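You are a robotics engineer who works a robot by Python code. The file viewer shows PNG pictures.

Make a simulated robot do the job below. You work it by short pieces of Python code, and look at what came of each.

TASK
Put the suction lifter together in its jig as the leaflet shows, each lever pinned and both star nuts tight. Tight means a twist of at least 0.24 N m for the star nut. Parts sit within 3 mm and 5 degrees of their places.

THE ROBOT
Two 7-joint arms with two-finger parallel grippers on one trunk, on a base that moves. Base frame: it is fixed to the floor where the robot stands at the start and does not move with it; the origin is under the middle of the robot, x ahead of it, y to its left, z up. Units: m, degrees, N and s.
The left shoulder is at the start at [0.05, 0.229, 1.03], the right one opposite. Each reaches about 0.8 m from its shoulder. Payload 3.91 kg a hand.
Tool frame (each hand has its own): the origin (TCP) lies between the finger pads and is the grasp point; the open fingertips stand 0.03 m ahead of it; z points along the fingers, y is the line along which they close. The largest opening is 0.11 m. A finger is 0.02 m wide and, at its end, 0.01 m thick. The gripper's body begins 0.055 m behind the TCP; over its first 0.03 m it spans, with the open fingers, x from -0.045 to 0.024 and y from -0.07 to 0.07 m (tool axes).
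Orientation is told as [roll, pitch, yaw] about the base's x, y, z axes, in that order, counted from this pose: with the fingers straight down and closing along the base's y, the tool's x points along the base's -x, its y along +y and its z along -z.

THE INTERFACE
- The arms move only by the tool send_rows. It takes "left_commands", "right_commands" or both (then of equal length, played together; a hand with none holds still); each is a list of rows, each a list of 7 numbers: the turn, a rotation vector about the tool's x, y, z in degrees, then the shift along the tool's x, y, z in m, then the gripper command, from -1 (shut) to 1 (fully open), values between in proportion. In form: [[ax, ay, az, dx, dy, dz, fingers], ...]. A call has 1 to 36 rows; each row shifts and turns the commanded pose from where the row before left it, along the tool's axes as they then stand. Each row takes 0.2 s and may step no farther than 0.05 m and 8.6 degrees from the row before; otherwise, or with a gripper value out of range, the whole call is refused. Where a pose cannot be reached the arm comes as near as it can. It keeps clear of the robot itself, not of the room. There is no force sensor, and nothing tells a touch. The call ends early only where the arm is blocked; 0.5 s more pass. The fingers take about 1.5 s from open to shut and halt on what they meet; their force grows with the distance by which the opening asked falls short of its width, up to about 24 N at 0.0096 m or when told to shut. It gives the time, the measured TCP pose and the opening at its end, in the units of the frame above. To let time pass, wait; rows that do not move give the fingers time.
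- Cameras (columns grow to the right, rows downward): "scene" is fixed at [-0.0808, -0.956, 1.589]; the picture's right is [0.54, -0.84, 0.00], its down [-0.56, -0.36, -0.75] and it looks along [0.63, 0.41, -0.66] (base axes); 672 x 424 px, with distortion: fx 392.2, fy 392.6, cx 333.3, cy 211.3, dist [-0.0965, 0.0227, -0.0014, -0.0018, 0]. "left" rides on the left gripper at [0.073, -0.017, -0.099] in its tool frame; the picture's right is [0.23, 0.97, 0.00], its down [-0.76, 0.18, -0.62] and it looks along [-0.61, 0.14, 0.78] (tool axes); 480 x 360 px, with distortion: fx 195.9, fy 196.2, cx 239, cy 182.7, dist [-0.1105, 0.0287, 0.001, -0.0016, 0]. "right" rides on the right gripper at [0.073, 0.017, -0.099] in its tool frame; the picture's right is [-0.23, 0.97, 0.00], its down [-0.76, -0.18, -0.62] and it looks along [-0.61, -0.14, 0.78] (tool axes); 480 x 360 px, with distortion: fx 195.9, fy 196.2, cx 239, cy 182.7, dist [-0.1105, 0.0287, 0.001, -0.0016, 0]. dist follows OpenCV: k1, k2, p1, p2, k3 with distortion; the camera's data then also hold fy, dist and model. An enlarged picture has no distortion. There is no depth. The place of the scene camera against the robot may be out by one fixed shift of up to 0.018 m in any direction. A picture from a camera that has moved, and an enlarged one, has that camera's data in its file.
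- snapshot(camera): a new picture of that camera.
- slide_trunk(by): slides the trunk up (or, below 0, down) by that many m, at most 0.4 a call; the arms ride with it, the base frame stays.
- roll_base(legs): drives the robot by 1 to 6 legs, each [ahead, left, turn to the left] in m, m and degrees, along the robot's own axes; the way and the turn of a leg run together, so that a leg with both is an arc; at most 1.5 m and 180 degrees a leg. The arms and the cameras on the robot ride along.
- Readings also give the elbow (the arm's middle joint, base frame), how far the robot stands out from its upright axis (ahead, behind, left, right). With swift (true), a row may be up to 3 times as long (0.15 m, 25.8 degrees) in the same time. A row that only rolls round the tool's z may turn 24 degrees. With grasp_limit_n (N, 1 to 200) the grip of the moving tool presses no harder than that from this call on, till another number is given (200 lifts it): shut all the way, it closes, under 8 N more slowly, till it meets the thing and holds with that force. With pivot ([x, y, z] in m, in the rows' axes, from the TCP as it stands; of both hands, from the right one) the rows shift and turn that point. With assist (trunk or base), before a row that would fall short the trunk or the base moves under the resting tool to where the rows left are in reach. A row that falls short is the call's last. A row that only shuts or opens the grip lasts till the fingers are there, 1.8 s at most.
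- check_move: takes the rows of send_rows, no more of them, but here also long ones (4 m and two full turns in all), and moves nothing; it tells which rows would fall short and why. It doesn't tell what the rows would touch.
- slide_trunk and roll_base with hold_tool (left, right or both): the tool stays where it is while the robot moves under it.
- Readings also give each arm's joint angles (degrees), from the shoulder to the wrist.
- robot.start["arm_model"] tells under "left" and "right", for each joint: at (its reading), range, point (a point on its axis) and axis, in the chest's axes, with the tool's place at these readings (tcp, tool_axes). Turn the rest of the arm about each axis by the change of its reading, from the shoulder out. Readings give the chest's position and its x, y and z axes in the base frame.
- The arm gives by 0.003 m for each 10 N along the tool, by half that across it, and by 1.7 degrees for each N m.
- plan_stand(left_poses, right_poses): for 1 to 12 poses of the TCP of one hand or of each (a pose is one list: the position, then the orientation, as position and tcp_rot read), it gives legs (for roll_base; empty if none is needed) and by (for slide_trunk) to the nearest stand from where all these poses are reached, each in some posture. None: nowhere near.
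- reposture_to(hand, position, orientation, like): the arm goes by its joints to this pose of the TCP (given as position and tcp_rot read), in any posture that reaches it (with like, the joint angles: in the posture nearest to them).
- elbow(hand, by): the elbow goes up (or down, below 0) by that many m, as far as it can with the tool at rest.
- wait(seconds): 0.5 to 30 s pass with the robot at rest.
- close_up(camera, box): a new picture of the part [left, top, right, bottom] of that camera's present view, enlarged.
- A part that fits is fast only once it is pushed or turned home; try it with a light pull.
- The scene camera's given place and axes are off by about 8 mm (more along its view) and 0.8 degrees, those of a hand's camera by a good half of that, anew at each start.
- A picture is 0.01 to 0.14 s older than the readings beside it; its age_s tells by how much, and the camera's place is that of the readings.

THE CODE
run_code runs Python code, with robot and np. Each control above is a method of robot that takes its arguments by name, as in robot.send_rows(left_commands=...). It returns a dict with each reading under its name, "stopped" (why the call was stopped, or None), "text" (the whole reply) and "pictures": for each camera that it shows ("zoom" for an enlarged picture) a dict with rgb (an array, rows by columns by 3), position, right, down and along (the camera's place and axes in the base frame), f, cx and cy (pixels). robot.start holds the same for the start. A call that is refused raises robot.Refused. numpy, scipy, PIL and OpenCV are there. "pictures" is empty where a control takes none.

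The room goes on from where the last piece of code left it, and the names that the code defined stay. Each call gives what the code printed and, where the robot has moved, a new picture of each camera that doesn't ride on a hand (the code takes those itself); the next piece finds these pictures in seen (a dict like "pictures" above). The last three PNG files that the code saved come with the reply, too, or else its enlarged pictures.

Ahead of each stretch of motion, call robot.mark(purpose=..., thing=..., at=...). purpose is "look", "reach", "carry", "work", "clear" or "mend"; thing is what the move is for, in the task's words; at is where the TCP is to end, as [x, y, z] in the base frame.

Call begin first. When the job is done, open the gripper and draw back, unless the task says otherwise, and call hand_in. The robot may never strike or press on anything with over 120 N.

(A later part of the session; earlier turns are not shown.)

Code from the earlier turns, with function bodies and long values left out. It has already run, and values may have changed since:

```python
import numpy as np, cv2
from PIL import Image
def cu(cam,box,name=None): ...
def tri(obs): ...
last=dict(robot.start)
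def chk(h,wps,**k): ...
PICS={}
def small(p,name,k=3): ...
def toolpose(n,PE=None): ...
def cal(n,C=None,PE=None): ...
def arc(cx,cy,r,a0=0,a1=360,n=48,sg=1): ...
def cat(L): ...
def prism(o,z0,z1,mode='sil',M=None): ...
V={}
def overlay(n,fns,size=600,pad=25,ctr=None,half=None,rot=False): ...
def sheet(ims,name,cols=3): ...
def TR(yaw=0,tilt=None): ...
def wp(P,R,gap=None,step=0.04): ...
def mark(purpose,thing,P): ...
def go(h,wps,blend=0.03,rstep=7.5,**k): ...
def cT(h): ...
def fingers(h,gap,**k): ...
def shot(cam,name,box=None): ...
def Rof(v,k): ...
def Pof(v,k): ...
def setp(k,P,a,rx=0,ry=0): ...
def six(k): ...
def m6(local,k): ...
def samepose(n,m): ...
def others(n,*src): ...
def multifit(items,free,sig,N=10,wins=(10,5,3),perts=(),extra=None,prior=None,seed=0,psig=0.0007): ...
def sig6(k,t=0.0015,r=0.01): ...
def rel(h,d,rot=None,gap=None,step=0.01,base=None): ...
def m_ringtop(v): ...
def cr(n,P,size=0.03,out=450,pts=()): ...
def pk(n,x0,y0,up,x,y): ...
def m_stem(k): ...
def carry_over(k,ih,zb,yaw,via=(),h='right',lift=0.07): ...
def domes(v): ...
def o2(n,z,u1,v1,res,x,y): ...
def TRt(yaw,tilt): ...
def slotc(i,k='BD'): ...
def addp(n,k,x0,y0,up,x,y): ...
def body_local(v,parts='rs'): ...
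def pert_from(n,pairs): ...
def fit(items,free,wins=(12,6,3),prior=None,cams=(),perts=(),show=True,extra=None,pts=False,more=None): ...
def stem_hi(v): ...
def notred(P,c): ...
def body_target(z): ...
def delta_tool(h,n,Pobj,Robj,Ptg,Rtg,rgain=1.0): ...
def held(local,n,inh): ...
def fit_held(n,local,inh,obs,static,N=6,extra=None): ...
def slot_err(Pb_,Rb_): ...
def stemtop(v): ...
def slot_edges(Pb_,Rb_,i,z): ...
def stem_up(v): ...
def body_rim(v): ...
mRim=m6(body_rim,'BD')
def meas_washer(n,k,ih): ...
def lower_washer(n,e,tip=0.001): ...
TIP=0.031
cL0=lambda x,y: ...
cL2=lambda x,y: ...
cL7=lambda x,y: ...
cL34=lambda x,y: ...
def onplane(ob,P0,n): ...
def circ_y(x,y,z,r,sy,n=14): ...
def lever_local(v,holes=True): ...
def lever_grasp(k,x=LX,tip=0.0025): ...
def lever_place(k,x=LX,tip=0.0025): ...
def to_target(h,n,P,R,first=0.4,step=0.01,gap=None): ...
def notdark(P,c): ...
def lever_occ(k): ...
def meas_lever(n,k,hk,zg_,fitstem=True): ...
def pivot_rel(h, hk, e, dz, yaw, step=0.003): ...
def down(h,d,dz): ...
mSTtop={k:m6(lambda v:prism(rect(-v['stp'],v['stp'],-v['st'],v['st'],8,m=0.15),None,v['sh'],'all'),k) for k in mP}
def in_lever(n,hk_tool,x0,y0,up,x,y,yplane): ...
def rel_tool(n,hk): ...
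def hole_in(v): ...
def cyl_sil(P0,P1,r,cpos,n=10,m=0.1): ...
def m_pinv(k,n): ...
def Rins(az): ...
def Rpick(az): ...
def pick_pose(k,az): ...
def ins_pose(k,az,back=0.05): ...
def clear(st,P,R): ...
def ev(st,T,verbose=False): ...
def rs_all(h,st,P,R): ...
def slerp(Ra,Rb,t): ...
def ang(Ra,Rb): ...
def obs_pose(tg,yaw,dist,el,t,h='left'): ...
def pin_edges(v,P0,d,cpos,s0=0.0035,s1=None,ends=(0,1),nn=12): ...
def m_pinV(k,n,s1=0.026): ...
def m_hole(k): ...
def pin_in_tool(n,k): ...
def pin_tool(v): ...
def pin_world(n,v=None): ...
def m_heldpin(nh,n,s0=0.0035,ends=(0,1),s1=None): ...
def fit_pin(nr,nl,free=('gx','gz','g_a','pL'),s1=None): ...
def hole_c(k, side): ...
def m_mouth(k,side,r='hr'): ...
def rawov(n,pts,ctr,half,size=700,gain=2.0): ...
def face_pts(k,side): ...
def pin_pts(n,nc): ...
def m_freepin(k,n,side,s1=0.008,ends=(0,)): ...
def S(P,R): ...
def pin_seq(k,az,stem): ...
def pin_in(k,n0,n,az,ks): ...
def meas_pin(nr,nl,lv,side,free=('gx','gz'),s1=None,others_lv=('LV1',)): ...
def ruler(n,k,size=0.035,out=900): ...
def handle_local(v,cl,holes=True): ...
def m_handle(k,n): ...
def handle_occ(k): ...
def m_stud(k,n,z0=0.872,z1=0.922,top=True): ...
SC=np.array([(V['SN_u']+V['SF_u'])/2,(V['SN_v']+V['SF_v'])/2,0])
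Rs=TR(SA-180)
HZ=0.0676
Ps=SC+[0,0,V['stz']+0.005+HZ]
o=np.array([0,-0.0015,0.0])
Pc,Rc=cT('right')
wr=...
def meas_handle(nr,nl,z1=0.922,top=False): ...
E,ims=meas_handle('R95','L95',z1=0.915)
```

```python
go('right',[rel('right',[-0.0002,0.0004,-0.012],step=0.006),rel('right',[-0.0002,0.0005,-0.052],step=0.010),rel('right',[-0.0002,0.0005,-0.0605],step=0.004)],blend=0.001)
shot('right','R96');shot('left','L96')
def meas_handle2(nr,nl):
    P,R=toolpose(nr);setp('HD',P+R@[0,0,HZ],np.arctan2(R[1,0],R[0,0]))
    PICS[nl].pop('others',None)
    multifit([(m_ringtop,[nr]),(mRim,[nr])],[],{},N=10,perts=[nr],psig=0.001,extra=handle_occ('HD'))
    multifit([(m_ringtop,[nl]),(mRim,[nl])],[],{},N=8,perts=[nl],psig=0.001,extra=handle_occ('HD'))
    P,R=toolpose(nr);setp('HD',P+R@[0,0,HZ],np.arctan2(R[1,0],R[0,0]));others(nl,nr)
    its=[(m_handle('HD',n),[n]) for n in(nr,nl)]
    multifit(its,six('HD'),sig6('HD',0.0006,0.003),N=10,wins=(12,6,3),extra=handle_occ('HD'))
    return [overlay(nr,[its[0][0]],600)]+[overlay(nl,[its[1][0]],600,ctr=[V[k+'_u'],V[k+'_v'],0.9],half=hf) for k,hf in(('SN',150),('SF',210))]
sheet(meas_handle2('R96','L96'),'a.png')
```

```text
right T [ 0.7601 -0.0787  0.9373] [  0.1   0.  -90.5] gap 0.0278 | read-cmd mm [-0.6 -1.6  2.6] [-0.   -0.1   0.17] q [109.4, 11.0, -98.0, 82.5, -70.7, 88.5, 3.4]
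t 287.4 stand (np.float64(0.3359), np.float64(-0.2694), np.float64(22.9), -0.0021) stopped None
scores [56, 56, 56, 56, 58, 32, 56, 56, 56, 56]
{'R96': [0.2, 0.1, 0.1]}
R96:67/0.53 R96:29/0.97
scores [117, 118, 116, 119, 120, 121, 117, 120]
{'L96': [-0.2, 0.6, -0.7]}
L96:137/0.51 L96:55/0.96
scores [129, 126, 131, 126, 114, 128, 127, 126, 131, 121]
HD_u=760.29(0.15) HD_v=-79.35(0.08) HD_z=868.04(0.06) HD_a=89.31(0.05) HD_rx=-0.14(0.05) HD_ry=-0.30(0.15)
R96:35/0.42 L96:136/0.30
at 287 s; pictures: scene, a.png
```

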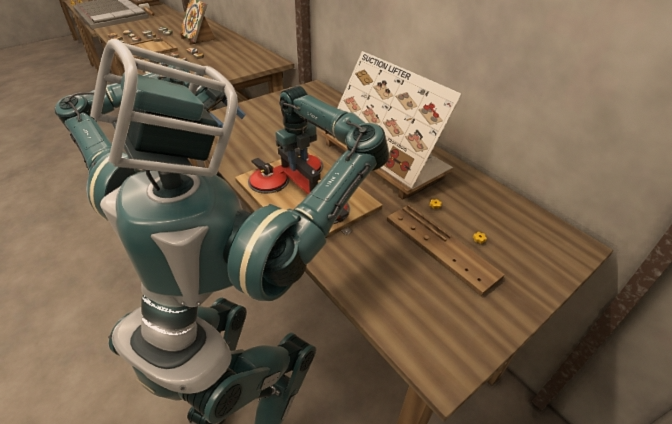

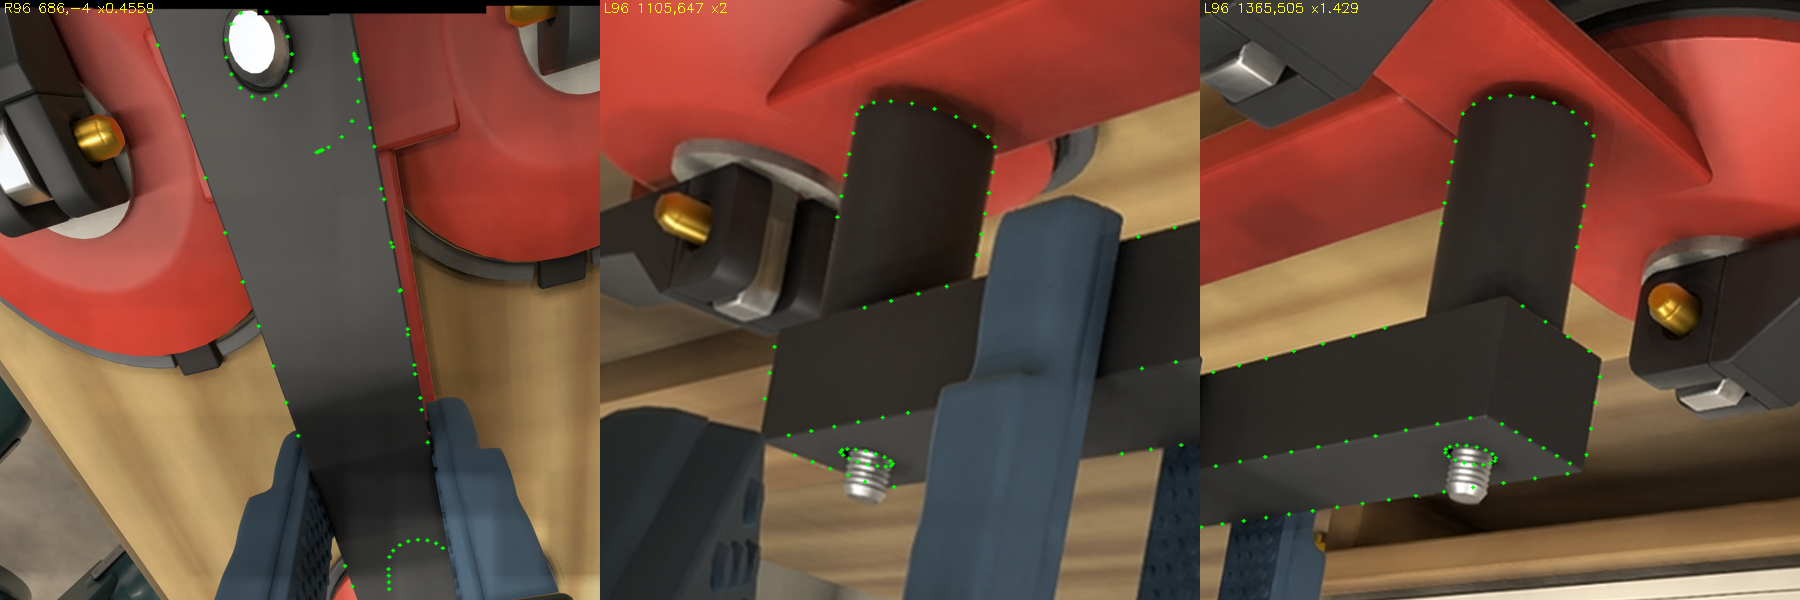

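```python
go('right',[rel('right',[0.0003,0,-0.0036],step=0.0018)])
shot('left','L97');samepose('L97','L96');n='L97';PICS[n]['others']=PICS['L96']['others']
multifit([(m_handle('HD',n),[n])],['HD_z'],{'HD_z':0.002},N=8,wins=(14,6,3),extra=handle_occ('HD'))
mark('clear','handle',cT('right')[0]+[0,0,0.07])
fingers('right',0.05)
shot('left','L98');shot('right','R98');n='L98'
multifit([(m_ringtop,[n]),(mRim,[n])],[],{},N=8,perts=[n],psig=0.001,extra=handle_occ('HD'));others(n,'R98')
multifit([(m_ringtop,['R98']),(mRim,['R98'])],[],{},N=8,perts=['R98'],psig=0.001,extra=handle_occ('HD'))
its=[(m_handle('HD',n),[n]) for n in('R98','L98')]
multifit(its,six('HD'),sig6('HD',0.0006,0.003),N=8,wins=(12,6,3),extra=handle_occ('HD'))
sheet([overlay(n,[its[1][0]],700,ctr=[V[k+'_u'],V[k+'_v'],0.9],half=hf) for k,hf in(('SN',150),('SF',210))],'a.png')
```

```text
right T [ 0.7607 -0.0782  0.9324] [  0.1   0.1 -90.6] gap 0.0278 | read-cmd mm [-0.3 -1.2  1.3] [ 0.1  -0.1   0.07] q [109.1, 11.0, -98.2, 82.7, -71.0, 88.2, 3.5]
t 288.2 stand (np.float64(0.3359), np.float64(-0.2694), np.float64(22.9), -0.002) stopped None
scores [92, 92, 92, 43, 92, 92, 92, 40]
HD_z=864.67(0.07)
L97:136/0.52
right T [ 0.7614 -0.0805  0.9329] [  0.1   0.1 -90.6] gap 0.05 | read-cmd mm [ 0.4 -3.5  1.8] [ 0.1  -0.1   0.07] q [109.0, 11.2, -98.2, 82.8, -71.0, 88.1, 3.4]
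t 289.0 stand (np.float64(0.3359), np.float64(-0.2694), np.float64(22.9), -0.002) stopped None
scores [114, 114, 114, 115, 117, 117, 116, 116]
{'L98': [-0.1, 0.6, -0.7]}
L98:138/0.44 L98:52/1.04
scores [64, 64, 64, 65, 64, 39, 64, 64]
{'R98': [0.5, 1.2, 0.5]}
R98:74/0.53 R98:33/1.04
scores [130, 131, 130, 118, 130, 129, 121, 120]
HD_u=760.92(0.10) HD_v=-79.17(0.13) HD_z=864.25(0.08) HD_a=89.34(0.04) HD_rx=-0.01(0.06) HD_ry=-0.56(0.10)
R98:58/0.47 L98:113/0.36
at 289 s; pictures: scene, a.png
```

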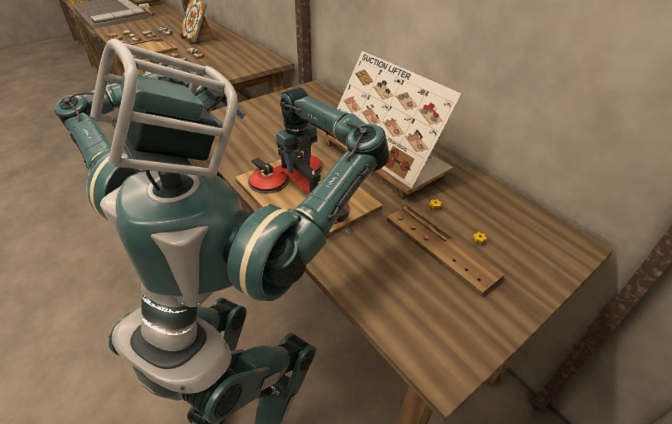

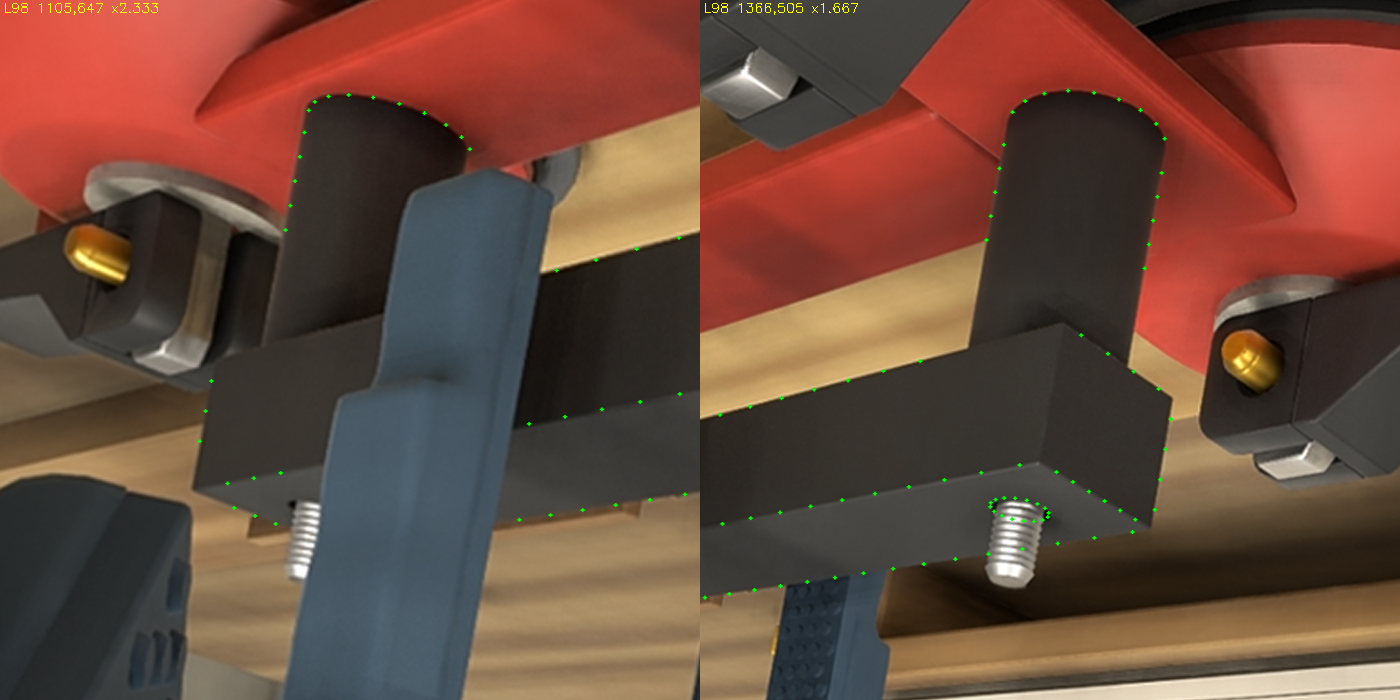

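```python
n1=np.array([1.040,-0.3958,0.83]);n2=np.array([1.0284,-0.569,0.83])
ims=[cr('R60',n2,0.028,500),cr('R62',n2,0.028,500),cr('R83',n2,0.028,500),cr('R83',n1,0.028,500),cr('L95',n2,0.028,500),cr('R72',n1,0.028,500)]
sheet(ims,'a.png')
z=cu('left',[300,140,345,175],'b.png')
im=Image.open('b.png').rotate(180);im.save('b.png')
```

```text
at 289 s; pictures: a.png, b.png
```

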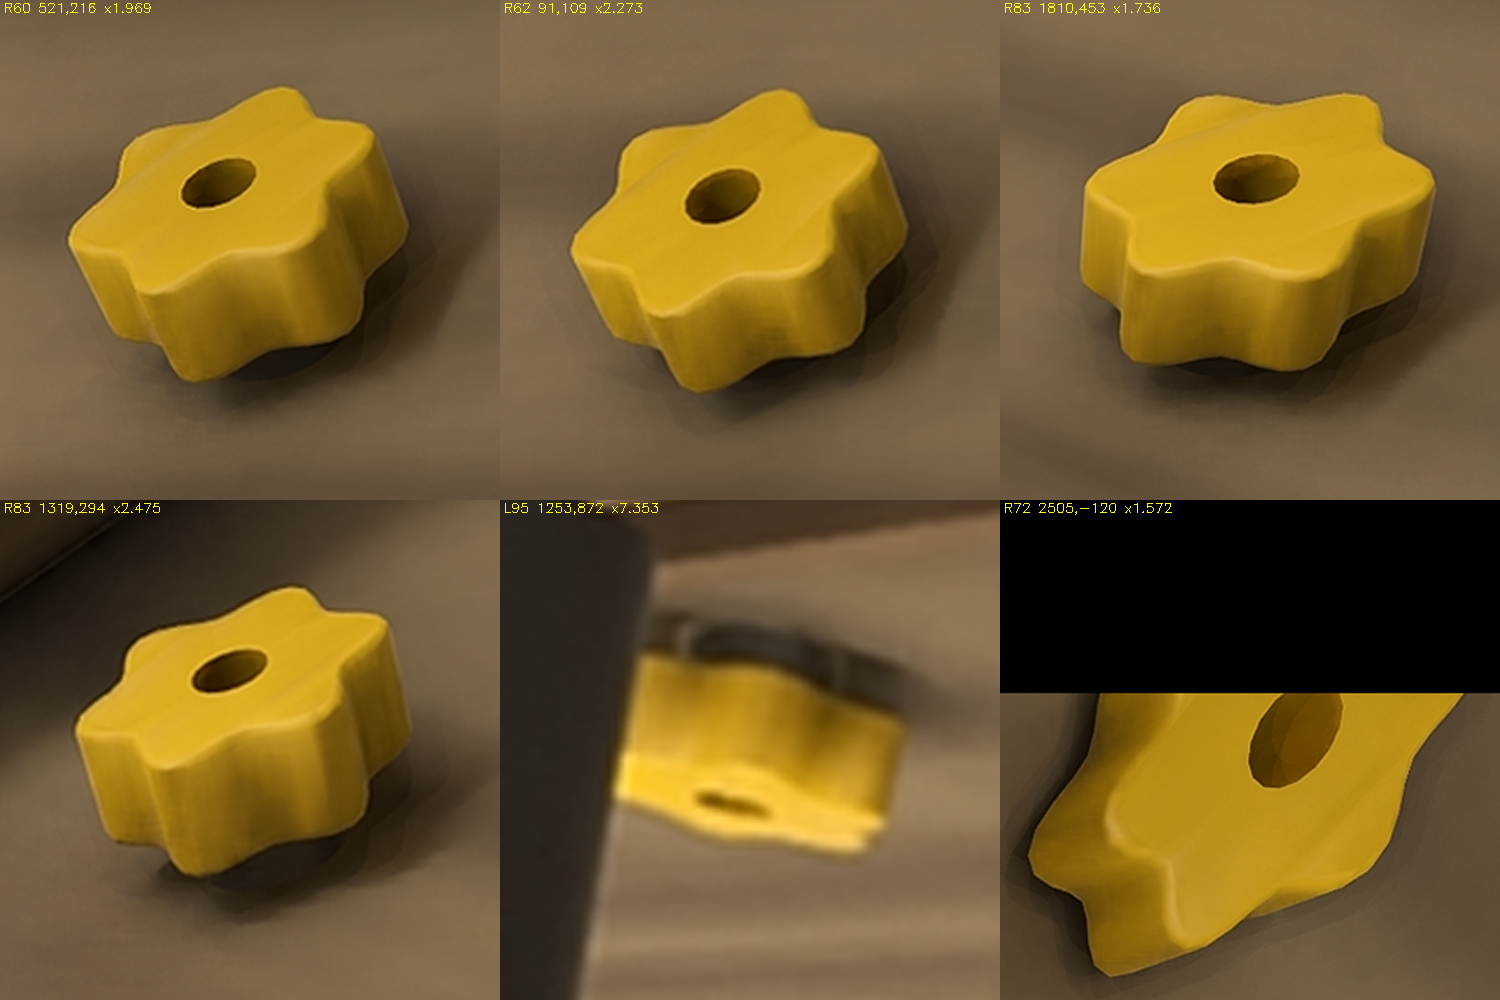

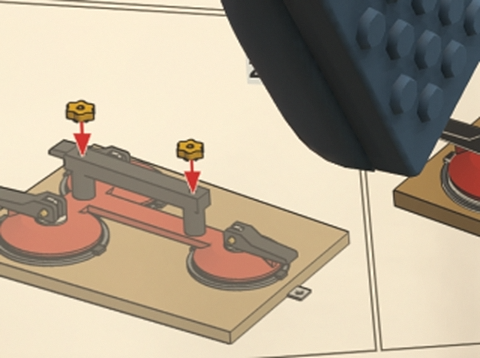

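```python
V.update(nr0=0.0167,nra=0.002,nH=0.0177,nb=0.005,nhr=0.004,nur=0.010)
def nut_outline(v,n=48):
    t=np.arange(n)*2*np.pi/n+np.pi/n;r=v['nr0']+v['nra']*np.cos(6*t);dr=-6*v['nra']*np.sin(6*t)
    er=np.c_[np.cos(t),np.sin(t)];et=np.c_[-np.sin(t),np.cos(t)];N=er*r[:,None]-et*dr[:,None];return er*r[:,None],N/np.linalg.norm(N,axis=1)[:,None]
def nut_local(v,hub=False):
    L=[prism(nut_outline(v),v['nb']+0.0003,v['nH']-0.0003)]
    E=prism(arc(0,0,v['nhr'],n=16),None,v['nH'],'all');L.append((E[0],E[1],E[3],E[3],E[4]))
    return cat(L)
def nut_occ(ks):
    def ex(P,c):
        ok=np.ones(len(P),bool)
        for k in ks:
            R=Rof(V,k);o=R.T@(c['position']-Pof(V,k));Y=(P-Pof(V,k))@R;d=o-Y;d/=np.linalg.norm(d,axis=1)[:,None]
            for s in np.arange(0.002,0.04,0.001):
                Q=Y+d*s;r=np.hypot(Q[:,0],Q[:,1]);t=np.arctan2(Q[:,1],Q[:,0])
                ok&=~((r<V['nr0']+V['nra']*np.cos(6*t)-0.0003)&(Q[:,2]>V['nb']+0.0005)&(Q[:,2]<V['nH']-0.0005))
        return ok
    return ex
mN={k:m6(nut_local,k) for k in('U1','U2','UH')}
setp('U1',[1.041,-0.3953,V['ZT']],0);setp('U2',[1.0293,-0.5683,V['ZT']],0)
for k,ns in(('U2',['R59','R60','R73','R83']),('U1',['R59','R60','R73','R83'])):
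    multifit([(mN[k],ns)],[k+'_u',k+'_v',k+'_a'],{k+'_u':0.001,k+'_v':0.001,k+'_a':0.35},N=14,wins=(14,7,3),extra=nut_occ([k]))
fit([(mN[k],['R59','R60','R73','R83']) for k in('U1','U2')],['U1_u','U1_v','U1_a','U2_u','U2_v','U2_a','nr0','nra','nH','nb','nhr'],wins=(8,4,3),extra=nut_occ(['U1','U2']))
sheet([overlay(n,[mN[k]],450) for k in('U1','U2') for n in('R59','R60','R83')],'a.png')
lf=[[0.995,-0.333,0.873],[0.984,-0.353,0.866],[1.143,-0.333,1.133],[1.05,-0.353,0.866],[1.05,-0.333,0.866],[1.05,-0.333,0.97]]
sheet([cr('R59',[1.02,-0.345,0.875],0.09,700,lf),cr('R83',[1.02,-0.345,0.875],0.07,700,lf)],'b.png')
```

```text
scores [70, 46, 61, 76, 70, 56, 64, 67, 63, 74, 70, 66, 63, 54]
U2_u=1031.50(0.09) U2_v=-566.74(0.09) U2_a=-12.46(0.50)
R59:49/1.27 R60:45/1.08 R73:46/1.05 R83:43/1.29
scores [59, 76, 65, 63, 60, 82, 52, 58, 67, 61, 62, 55, 64, 86]
U1_u=1043.38(0.12) U1_v=-391.26(0.13) U1_a=17.69(0.64)
R59:51/0.90 R60:48/0.90 R73:54/0.96 R83:49/1.86
U1_u=1041.45(0.40) U1_v=-394.04(0.56) U1_a=22.34(0.58) U2_u=1029.62(0.36) U2_v=-567.89(0.23) U2_a=-6.32(0.37) nr0=15.76(0.07) nra=1.79(0.05) nH=18.82(0.24) nb=6.83(0.27) nhr=4.30(0.06)
R59:64/0.66 R60:64/0.48 R73:64/0.55 R83:64/1.27 R59:64/0.28 R60:64/0.30 R73:63/0.65 R83:64/0.48
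at 289 s; pictures: a.png, b.png
```

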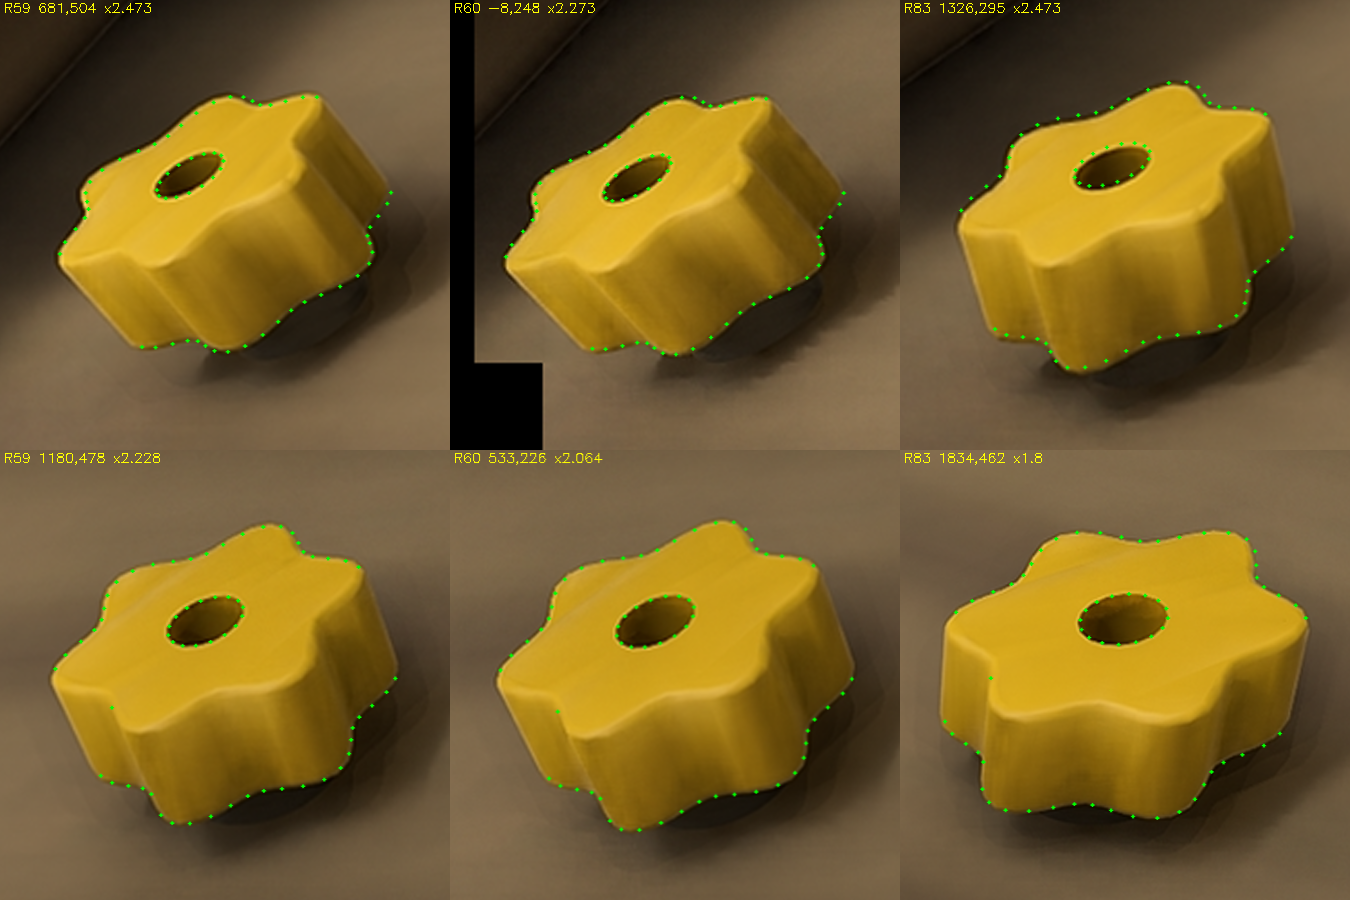

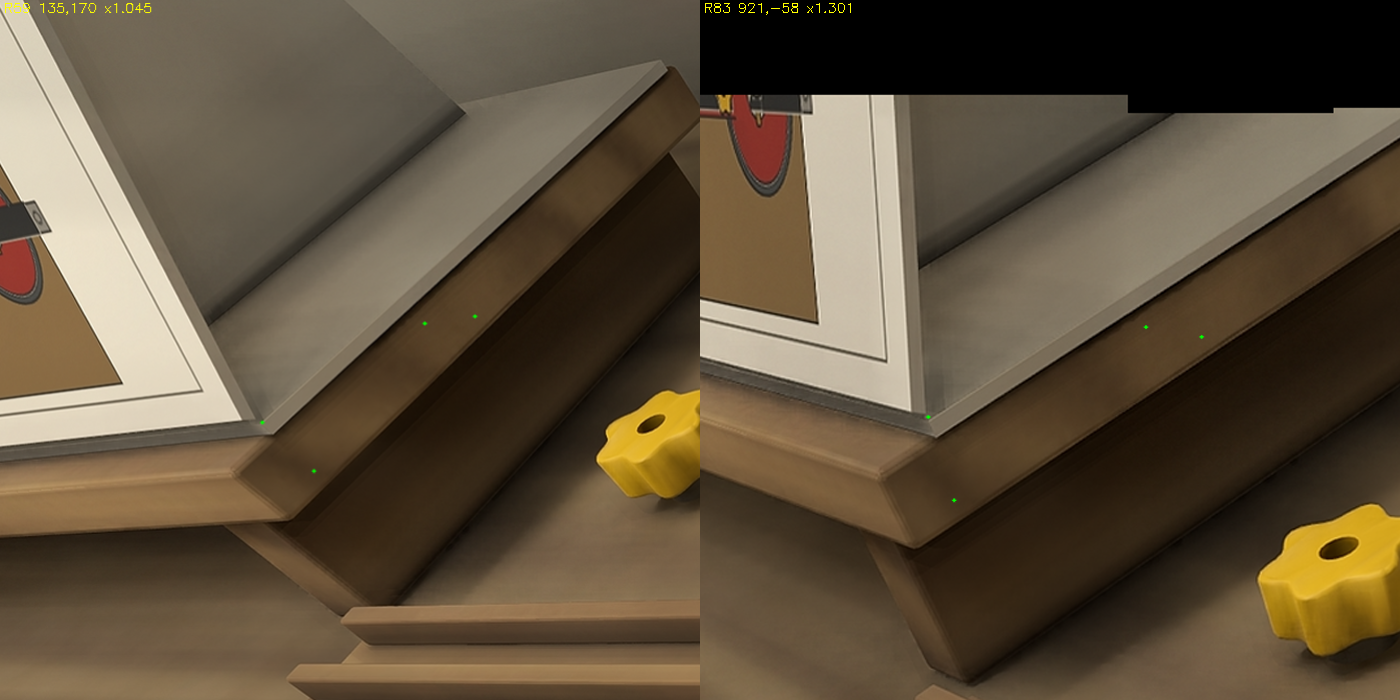

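```python
b1=pk('R59',135,170,1.045,256,420);b2=pk('R83',921,-58,1.301,922-700,412)
X,e=tri([b1,b2]);print('bottom',X,e)
t1=pk('R59',135,170,1.045,55,0)
shot('scene','S99',box=[340,40,480,220])
lf=[X,[1.143,-0.333,1.133]]
sheet([cr('L98',[1.143,-0.333,1.133],0.08,600,lf),cr('S99',[1.143,-0.333,1.133],0.06,600,lf),cr('S99',X,0.06,600,lf)],'a.png')
print(last["right joints allow a turn about the tool's z of"],last['right_joint angles'])
```

```text
bottom [ 0.99471259 -0.33201965  0.87368787] [np.float64(0.00010369375033448973), np.float64(0.00010369375033451156)]
[190.0, -170.0] [109.0, 11.2, -98.2, 82.8, -71.0, 88.1, 3.4]
at 289 s; pictures: a.png
```

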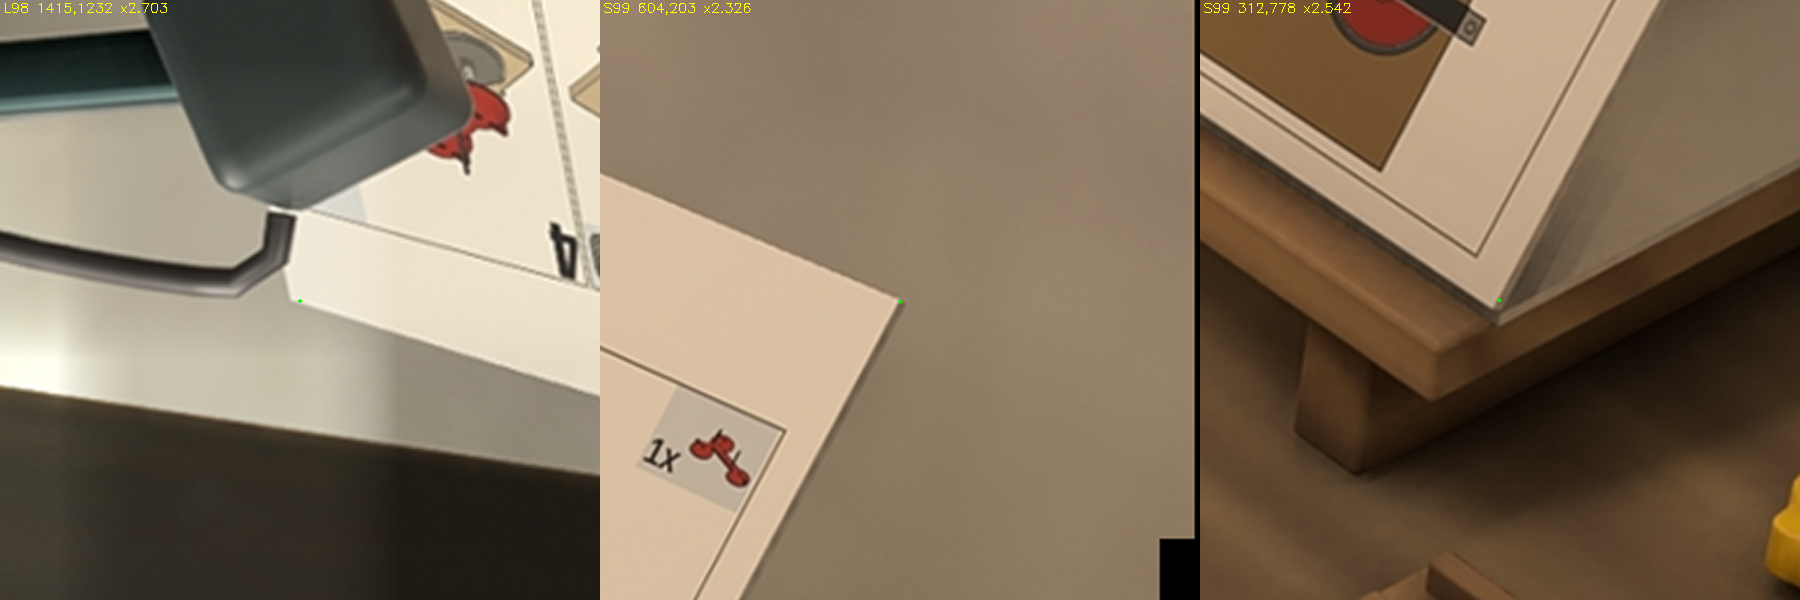

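```python
NZ=0.005+TIP   # TCP above the nut's foot
def nut_grasp(k,near):
    a=np.degrees(V[k+'_a'])+30-90;a+=60*np.round((near-a)/60);return Pof(V,k)+[0,0,NZ],a
Pn,psi=nut_grasp('U2',-66);print(Pn,psi)
Pc,Rc=cT('right')
go('right',[wp(Pc+[0,-0.002,0.055],Rc,0.05,0.025)])
wr=[wp([0.90,-0.38,0.99],TR(-78),0.047),wp(Pn+[-0.01,0.012,0.07],TR(psi),0.047),wp(Pn+[0,0.0015,0.03],TR(psi),0.047,0.02)]
print(chk('right',wr+[wp(Pn,TR(psi)),wp(Pn+[0,0,0.06],TR(psi)),wp([0.87,-0.33,0.99],TR(0)),wp([0.76,-0.159,0.98],TR(55)),wp([0.76,-0.159,0.97],TR(-45)),wp([0.76,-0.159,0.97],TR(-145)),wp([0.76,-0.159,0.96],TR(-245))])[:200])
mark('reach','star nut',Pn)
go('right',wr)
n='R100';shot('right',n);small(PICS[n],'a.png')
multifit([(mN['U2'],[n])],['U2_u','U2_v','U2_a'],{'U2_u':0.001,'U2_v':0.001,'U2_a':0.05},N=8,wins=(20,8,3),extra=nut_occ(['U2']))
sheet([overlay(n,[mN['U2']],600)],'b.png')
```

```text
[ 1.02961619 -0.56789193  0.8545887 ] -66.32355703673375
right T [ 0.7619 -0.0817  0.9869] [  0.1   0.1 -90.6] gap 0.05 | read-cmd mm [ 0.9 -2.7  0.8] [ 0.1  -0.1   0.07] q [113.3, 10.6, -94.8, 78.8, -67.6, 94.0, 1.5]
t 290.6 stand (np.float64(0.3359), np.float64(-0.2694), np.float64(22.9), -0.002) stopped None
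every row is in reach
right T [ 1.0276 -0.5695  0.8845] [  0.    0.2 -66.4] gap 0.0477 | read-cmd mm [-2.1 -3.1 -0.1] [ 0.18  0.08 -0.08] q [102.6, 58.5, -103.6, 50.3, -83.0, 92.1, -99.5]
t 294.3 stand (np.float64(0.3359), np.float64(-0.2694), np.float64(22.9), -0.0036) stopped None
scores [50, 50, 50, 48, 50, 45, 49, 49]
U2_u=1027.91(0.05) U2_v=-568.51(0.05) U2_a=-5.11(0.36)
R100:63/0.50
at 294 s; pictures: scene, a.png, b.png
```

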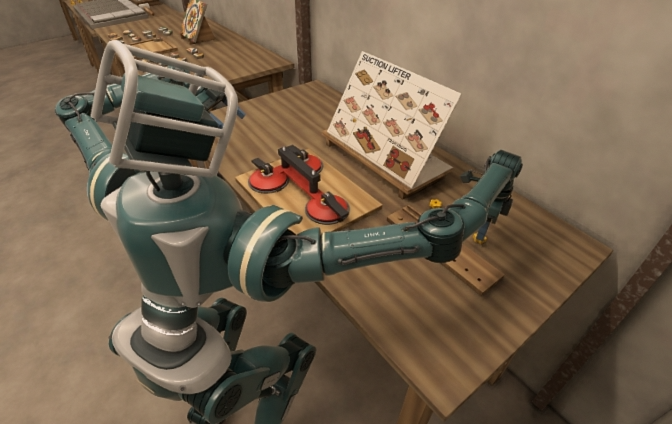

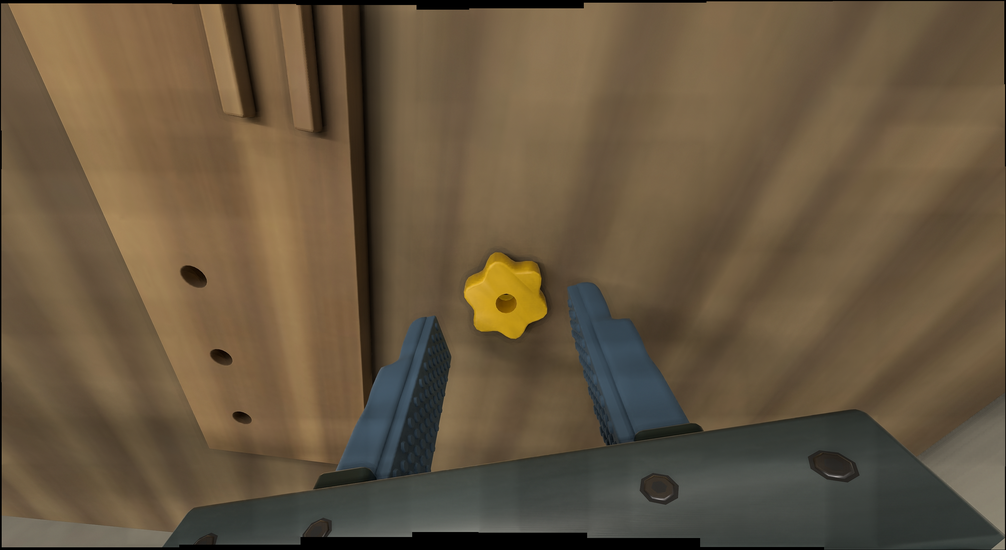

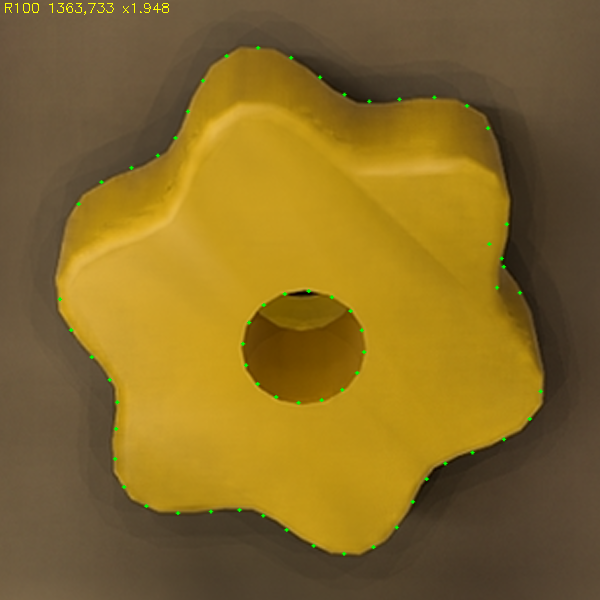

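```python
Pn,psi=nut_grasp('U2',-66)
go('right',to_target('right','R100',Pn+[0,0,0.0005],TR(psi),gap=0.045,step=0.009))
def nut_in_hand(n,k='UH',z=None,free_z=True):
    P,R=toolpose(n);setp(k,P+R@[0,0,NZ if z is None else z],np.arctan2(R[1,0],R[0,0]))
    multifit([(mN[k],[n])],[k+'_u',k+'_v',k+'_a']+([k+'_z'] if free_z else []),{k+'_u':0.0008,k+'_v':0.0008,k+'_a':0.04,k+'_z':0.0008},N=8,wins=(16,8,3),extra=nut_occ([k]))
    g=R.T@(Pof(V,k)-P);a=(np.degrees(V[k+'_a']-np.arctan2(R[1,0],R[0,0]))+30)%60-30;print('nut foot in tool mm',(g*1000).round(2),'turn',round(a,1));return g,a
n='R101';shot('right',n,box=[170,80,330,220]);g,a=nut_in_hand(n)
sheet([overlay(n,[mN['UH']],700,half=300)],'a.png')
```

```text
right [  0.2   0.7 -28.4] [-0.04 -0.04  1.31]
right T [ 1.0297 -0.5689  0.8555] [ -0.1   0.1 -65.2] gap 0.045 | read-cmd mm [-0.1 -3.3 -0.7] [ 0.08  0.18 -0.18] q [99.2, 58.6, -103.5, 50.5, -82.6, 88.7, -100.7]
t 295.5 stand (np.float64(0.3359), np.float64(-0.2694), np.float64(22.9), -0.0036) stopped None
scores [46, 45, 44, 45, 44, 46, 45, 45]
UH_u=1027.82(0.06) UH_v=-569.06(0.17) UH_a=114.85(0.36) UH_z=817.30(0.28)
R101:63/0.49
nut foot in tool mm [ 1.000e-02 -9.500e-01  3.774e+01] turn 0.1
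at 296 s; pictures: scene, a.png
```

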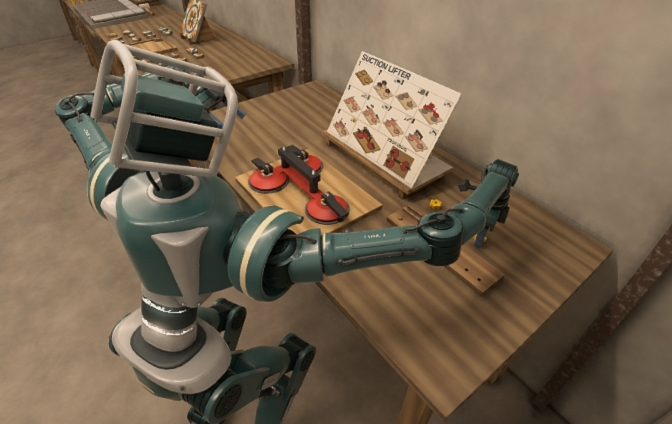

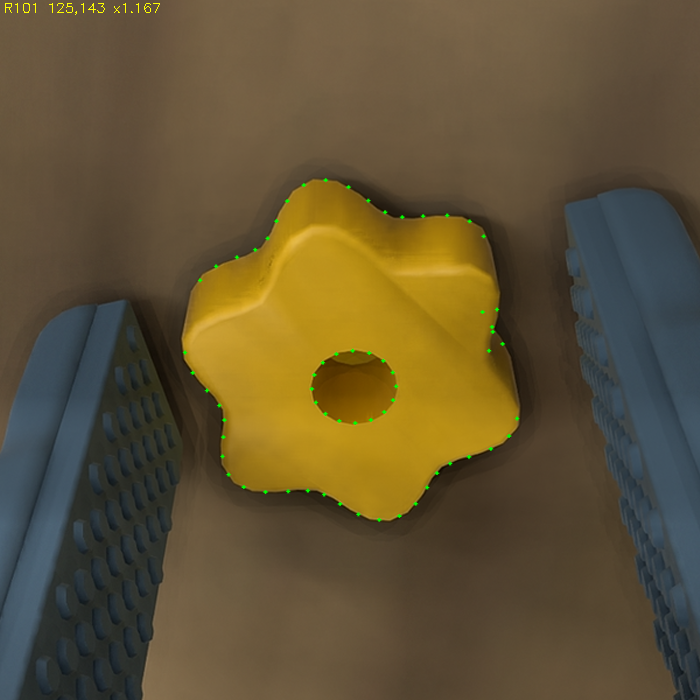

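```python
fingers('right',0)
assert 0.025<last['right_finger_gap']<0.036
NG=0.0373;o=np.array([0,-0.002,0.001])
Pt=np.array([V['SN_u'],V['SN_v'],V['stz']+0.004+NG])
mark('carry','star nut',Pt-[0,0,0.004])
Pc,Rc=cT('right')
wr=[wp(Pc+[0,0,0.05],TR(-60),None,0.025),wp([0.88,-0.35,1.0],TR(0)),wp(Pt+[0.004,-0.008,0.018]-o,TR(52),None,0.03),wp(Pt-o,TR(52),None,0.008)]
go('right',wr,rstep=8.2)
print(last["right joints allow a turn about the tool's z of"])
shot('right','R102');shot('left','L102');small(PICS['R102'],'a.png');small(PICS['L102'],'b.png')
```

```text
right T [ 1.0296 -0.5688  0.8556] [ -0.1   0.1 -65.2] gap 0.0298 | read-cmd mm [-0.2 -3.1 -0.6] [ 0.08  0.18 -0.18] q [99.2, 58.6, -103.5, 50.5, -82.6, 88.7, -100.7]
t 296.3 stand (np.float64(0.3359), np.float64(-0.2694), np.float64(22.9), -0.0036) stopped None
right T [ 0.7598 -0.1604  0.9787] [ 0.3 -0.1 51.9] gap 0.0298 | read-cmd mm [-0.2 -3.2 -0.2] [ 0.26  0.17 -0.1 ] q [109.3, 25.5, -88.7, 96.2, -71.3, 97.4, -136.9]
t 300.9 stand (np.float64(0.3359), np.float64(-0.2694), np.float64(22.9), -0.0018) stopped None
[340.0, -30.0]
at 301 s; pictures: scene, a.png, b.png
```

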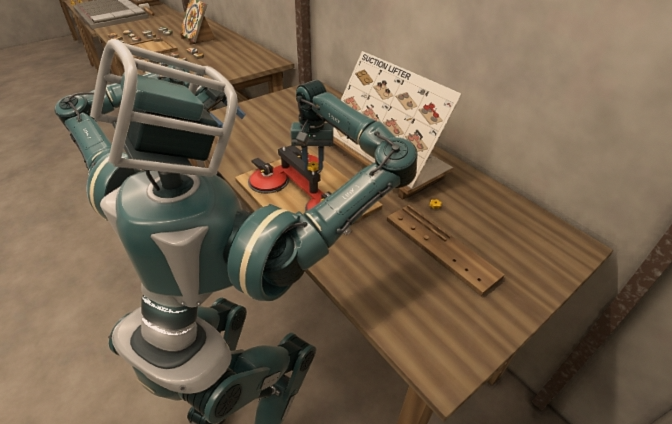

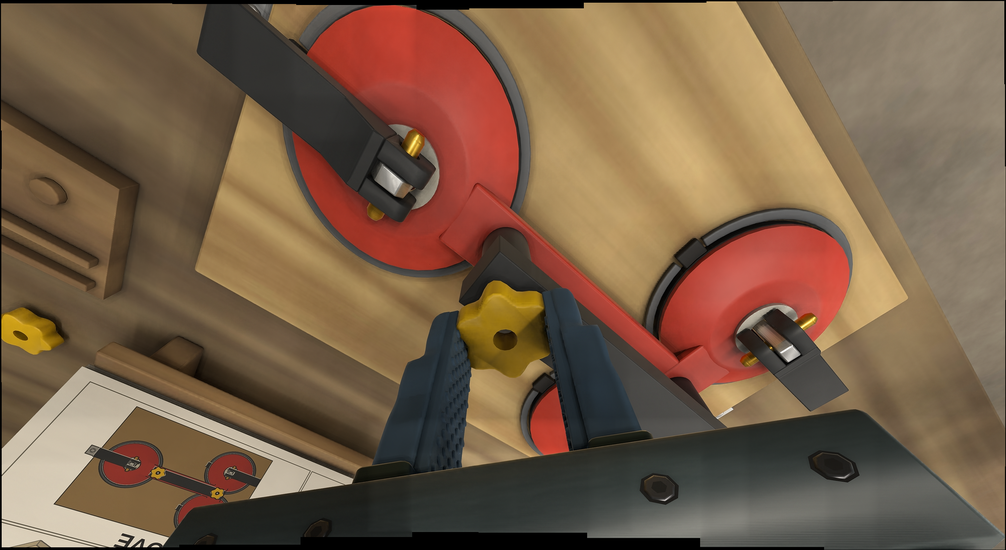

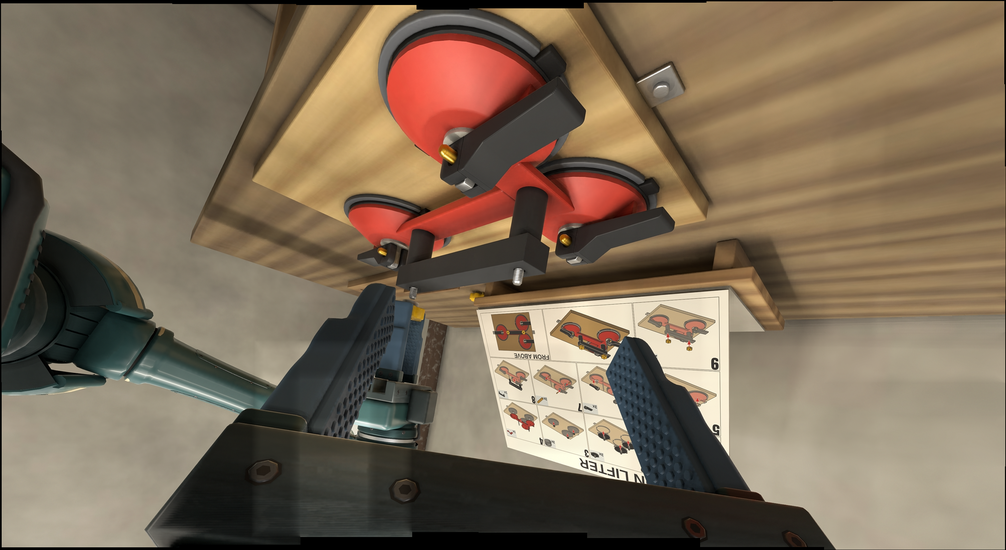

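```python
HD0={k:V[k] for k in six('HD')}
def loc(nr=None,nl=None,N=8):
    for n in(nr,nl):
        if n is None: continue
        ex0=handle_occ('HD');ex1=nut_occ(['UH'])
        multifit([(m_ringtop,[n]),(mRim,[n]),(m_handle('HD',n),[n])],[],{},N=N,perts=[n],psig=0.001,extra=lambda P,c:ex0(P,c)&ex1(P,c))
def m_hub(k,n):
    cp=cal(n)['position']
    def f(v):
        P=Pof(v,k);return cat([cyl_sil(P+[0,0,0.001],P+[0,0,0.005],v['nur'],cp,5),prism(arc(P[0],P[1],v['nur'],n=24),P[2],None)])
    return f
def meas_nut(nr,nl,s,z=NG):
    P,R=toolpose(nr);setp('UH',P+R@[0,0,z],np.arctan2(R[1,0],R[0,0]));others(nl,nr);loc(nr,nl)
    g,a=nut_in_hand(nr,z=z);e=Pof(V,'UH')-[V[s+'_u'],V[s+'_v'],V['stz']];P,R=toolpose(nr)
    print('foot - stud top mm',(e*1000).round(2),'TCP-axis - stud',((P+R@[0,0,0.03])[:2]-[V[s+'_u'],V[s+'_v']]).round(5)*1000,'tilt',np.degrees(R[:2,2]).round(2))
    pts=np.r_[m_hub('UH',nl)(V)[0],m_stud(s,nl,z0=0.928,z1=0.936)(V)[0][::3]]
    return e,[overlay(nr,[mN['UH']],600,half=260),rawov(nl,pts,[V[s+'_u'],V[s+'_v'],0.942],70 if s=='SN' else 100,600,1.6)]
e,ims=meas_nut('R102','L102','SN');sheet(ims+[rawov('L102',[[0,0,0]],[V['SN_u'],V['SN_v'],0.942],70,600,1.6)],'a.png')
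sheet([cr('L102',[0.76,-0.159,1.07],0.13,900)],'b.png')
```

```text
scores [123, 123, 123, 123, 123, 91, 123, 123]
{'R102': [0.3, -0.2, -0.0]}
R102:120/0.63 R102:58/0.78 R102:46/1.61
scores [237, 237, 237, 237, 240, 243, 237, 237]
{'L102': [-0.3, 0.6, -0.7]}
L102:142/0.64 L102:59/0.92 L102:156/0.34
scores [38, 38, 36, 38, 36, 38, 38, 38]
UH_u=759.98(0.15) UH_v=-160.31(0.13) UH_a=-128.27(0.38) UH_z=940.79(0.33)
R102:49/0.44
nut foot in tool mm [-0.05 -0.34 37.64] turn -0.1
foot - stud top mm [-0.01 -1.1   2.16] TCP-axis - stud [-0.27 -0.96] tilt [-0.3   0.18]
at 301 s; pictures: a.png, b.png
```

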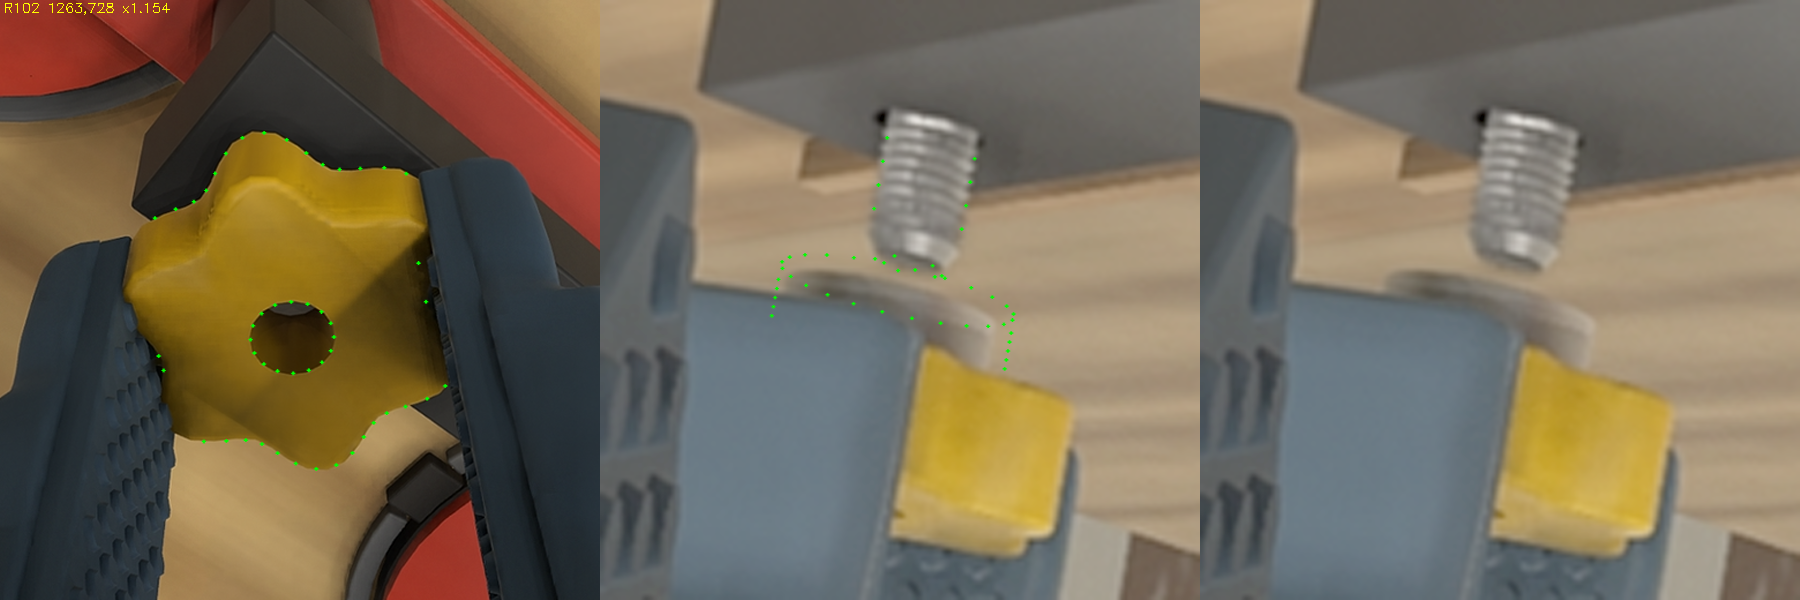

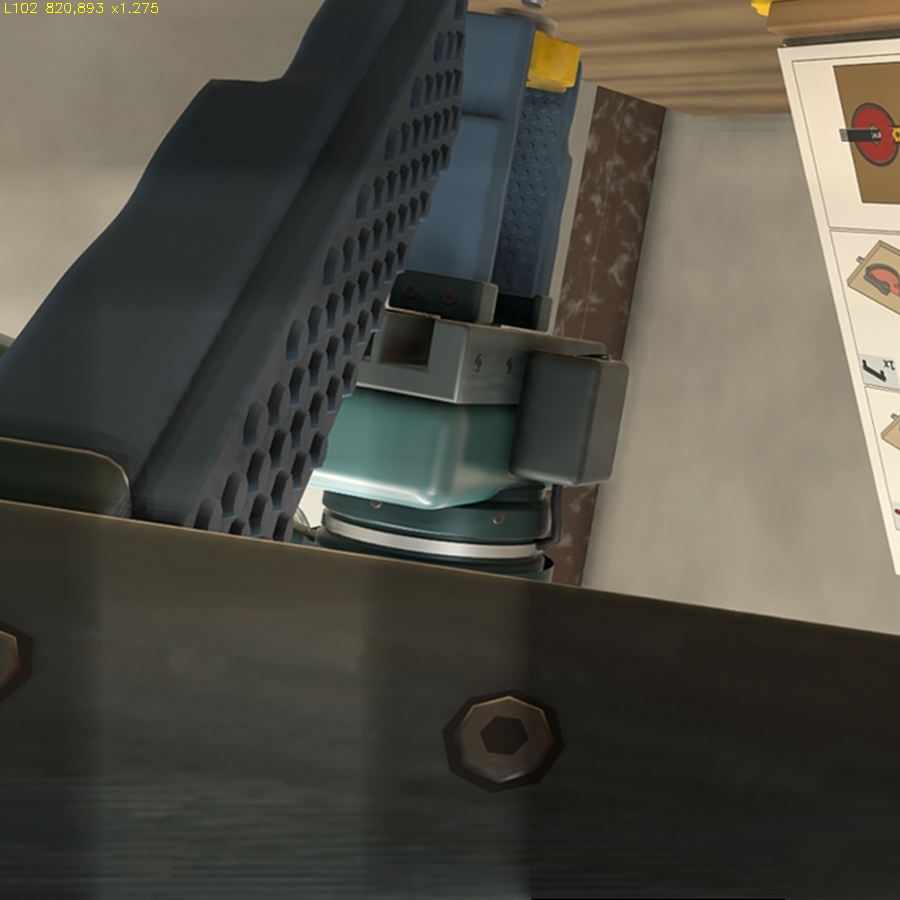

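```python
V['nur']=0.0087
def m_nutside(k,n):
    cp=cal(n)['position']
    def f(v):
        P=Pof(v,k);return cat([cyl_sil(P+[0,0,0.001],P+[0,0,0.004],v['nur'],cp,4),prism(arc(P[0],P[1],v['nur'],n=24),P[2],None)])
    return f
sv={k:V[k] for k in('nr0','nra','nH','nb','nhr')}
V['UH_z']+=0.0015;V['nH']-=0.001;V['nb']-=0.001
its=[(mN['UH'],['R102','L102']),(m_nutside('UH','L102'),['L102'])]
multifit(its,['UH_u','UH_v','UH_z','UH_a','nur','nr0','nH','nb','nhr'],{'UH_u':0.0004,'UH_v':0.0004,'UH_z':0.0005},N=10,wins=(8,4,3),extra=nut_occ(['UH']),prior={'nH':(0.018,0.001),'nb':(0.006,0.001)})
P,R=toolpose('R102');print(R.T@(Pof(V,'UH')-P)*1000,(Pof(V,'UH')-[V['SN_u'],V['SN_v'],V['stz']])*1000)
sheet([overlay('R102',[mN['UH']],700,half=260),overlay('L102',[mN['UH'],its[1][0]],700,ctr=Pof(V,'UH')+[0,0,0.006],half=70)],'a.png')
```

```text
scores [64, 64, 64, 64, 64, 64, 64, 64, 64, 64]
UH_u=759.78(0.12) UH_v=-160.47(0.10) UH_z=941.72(0.21) UH_a=-128.25(0.38) nur=8.15(0.32) nr0=15.66(0.11) nH=18.33(0.32) nb=6.32(0.29) nhr=4.34(0.05)
R102:49/0.30 L102:11/0.46 L102:16/0.29
[ 0.1974153  -0.27416453 36.71704225] [-0.21513112 -1.2608768   3.08354796]
at 301 s; pictures: a.png
```

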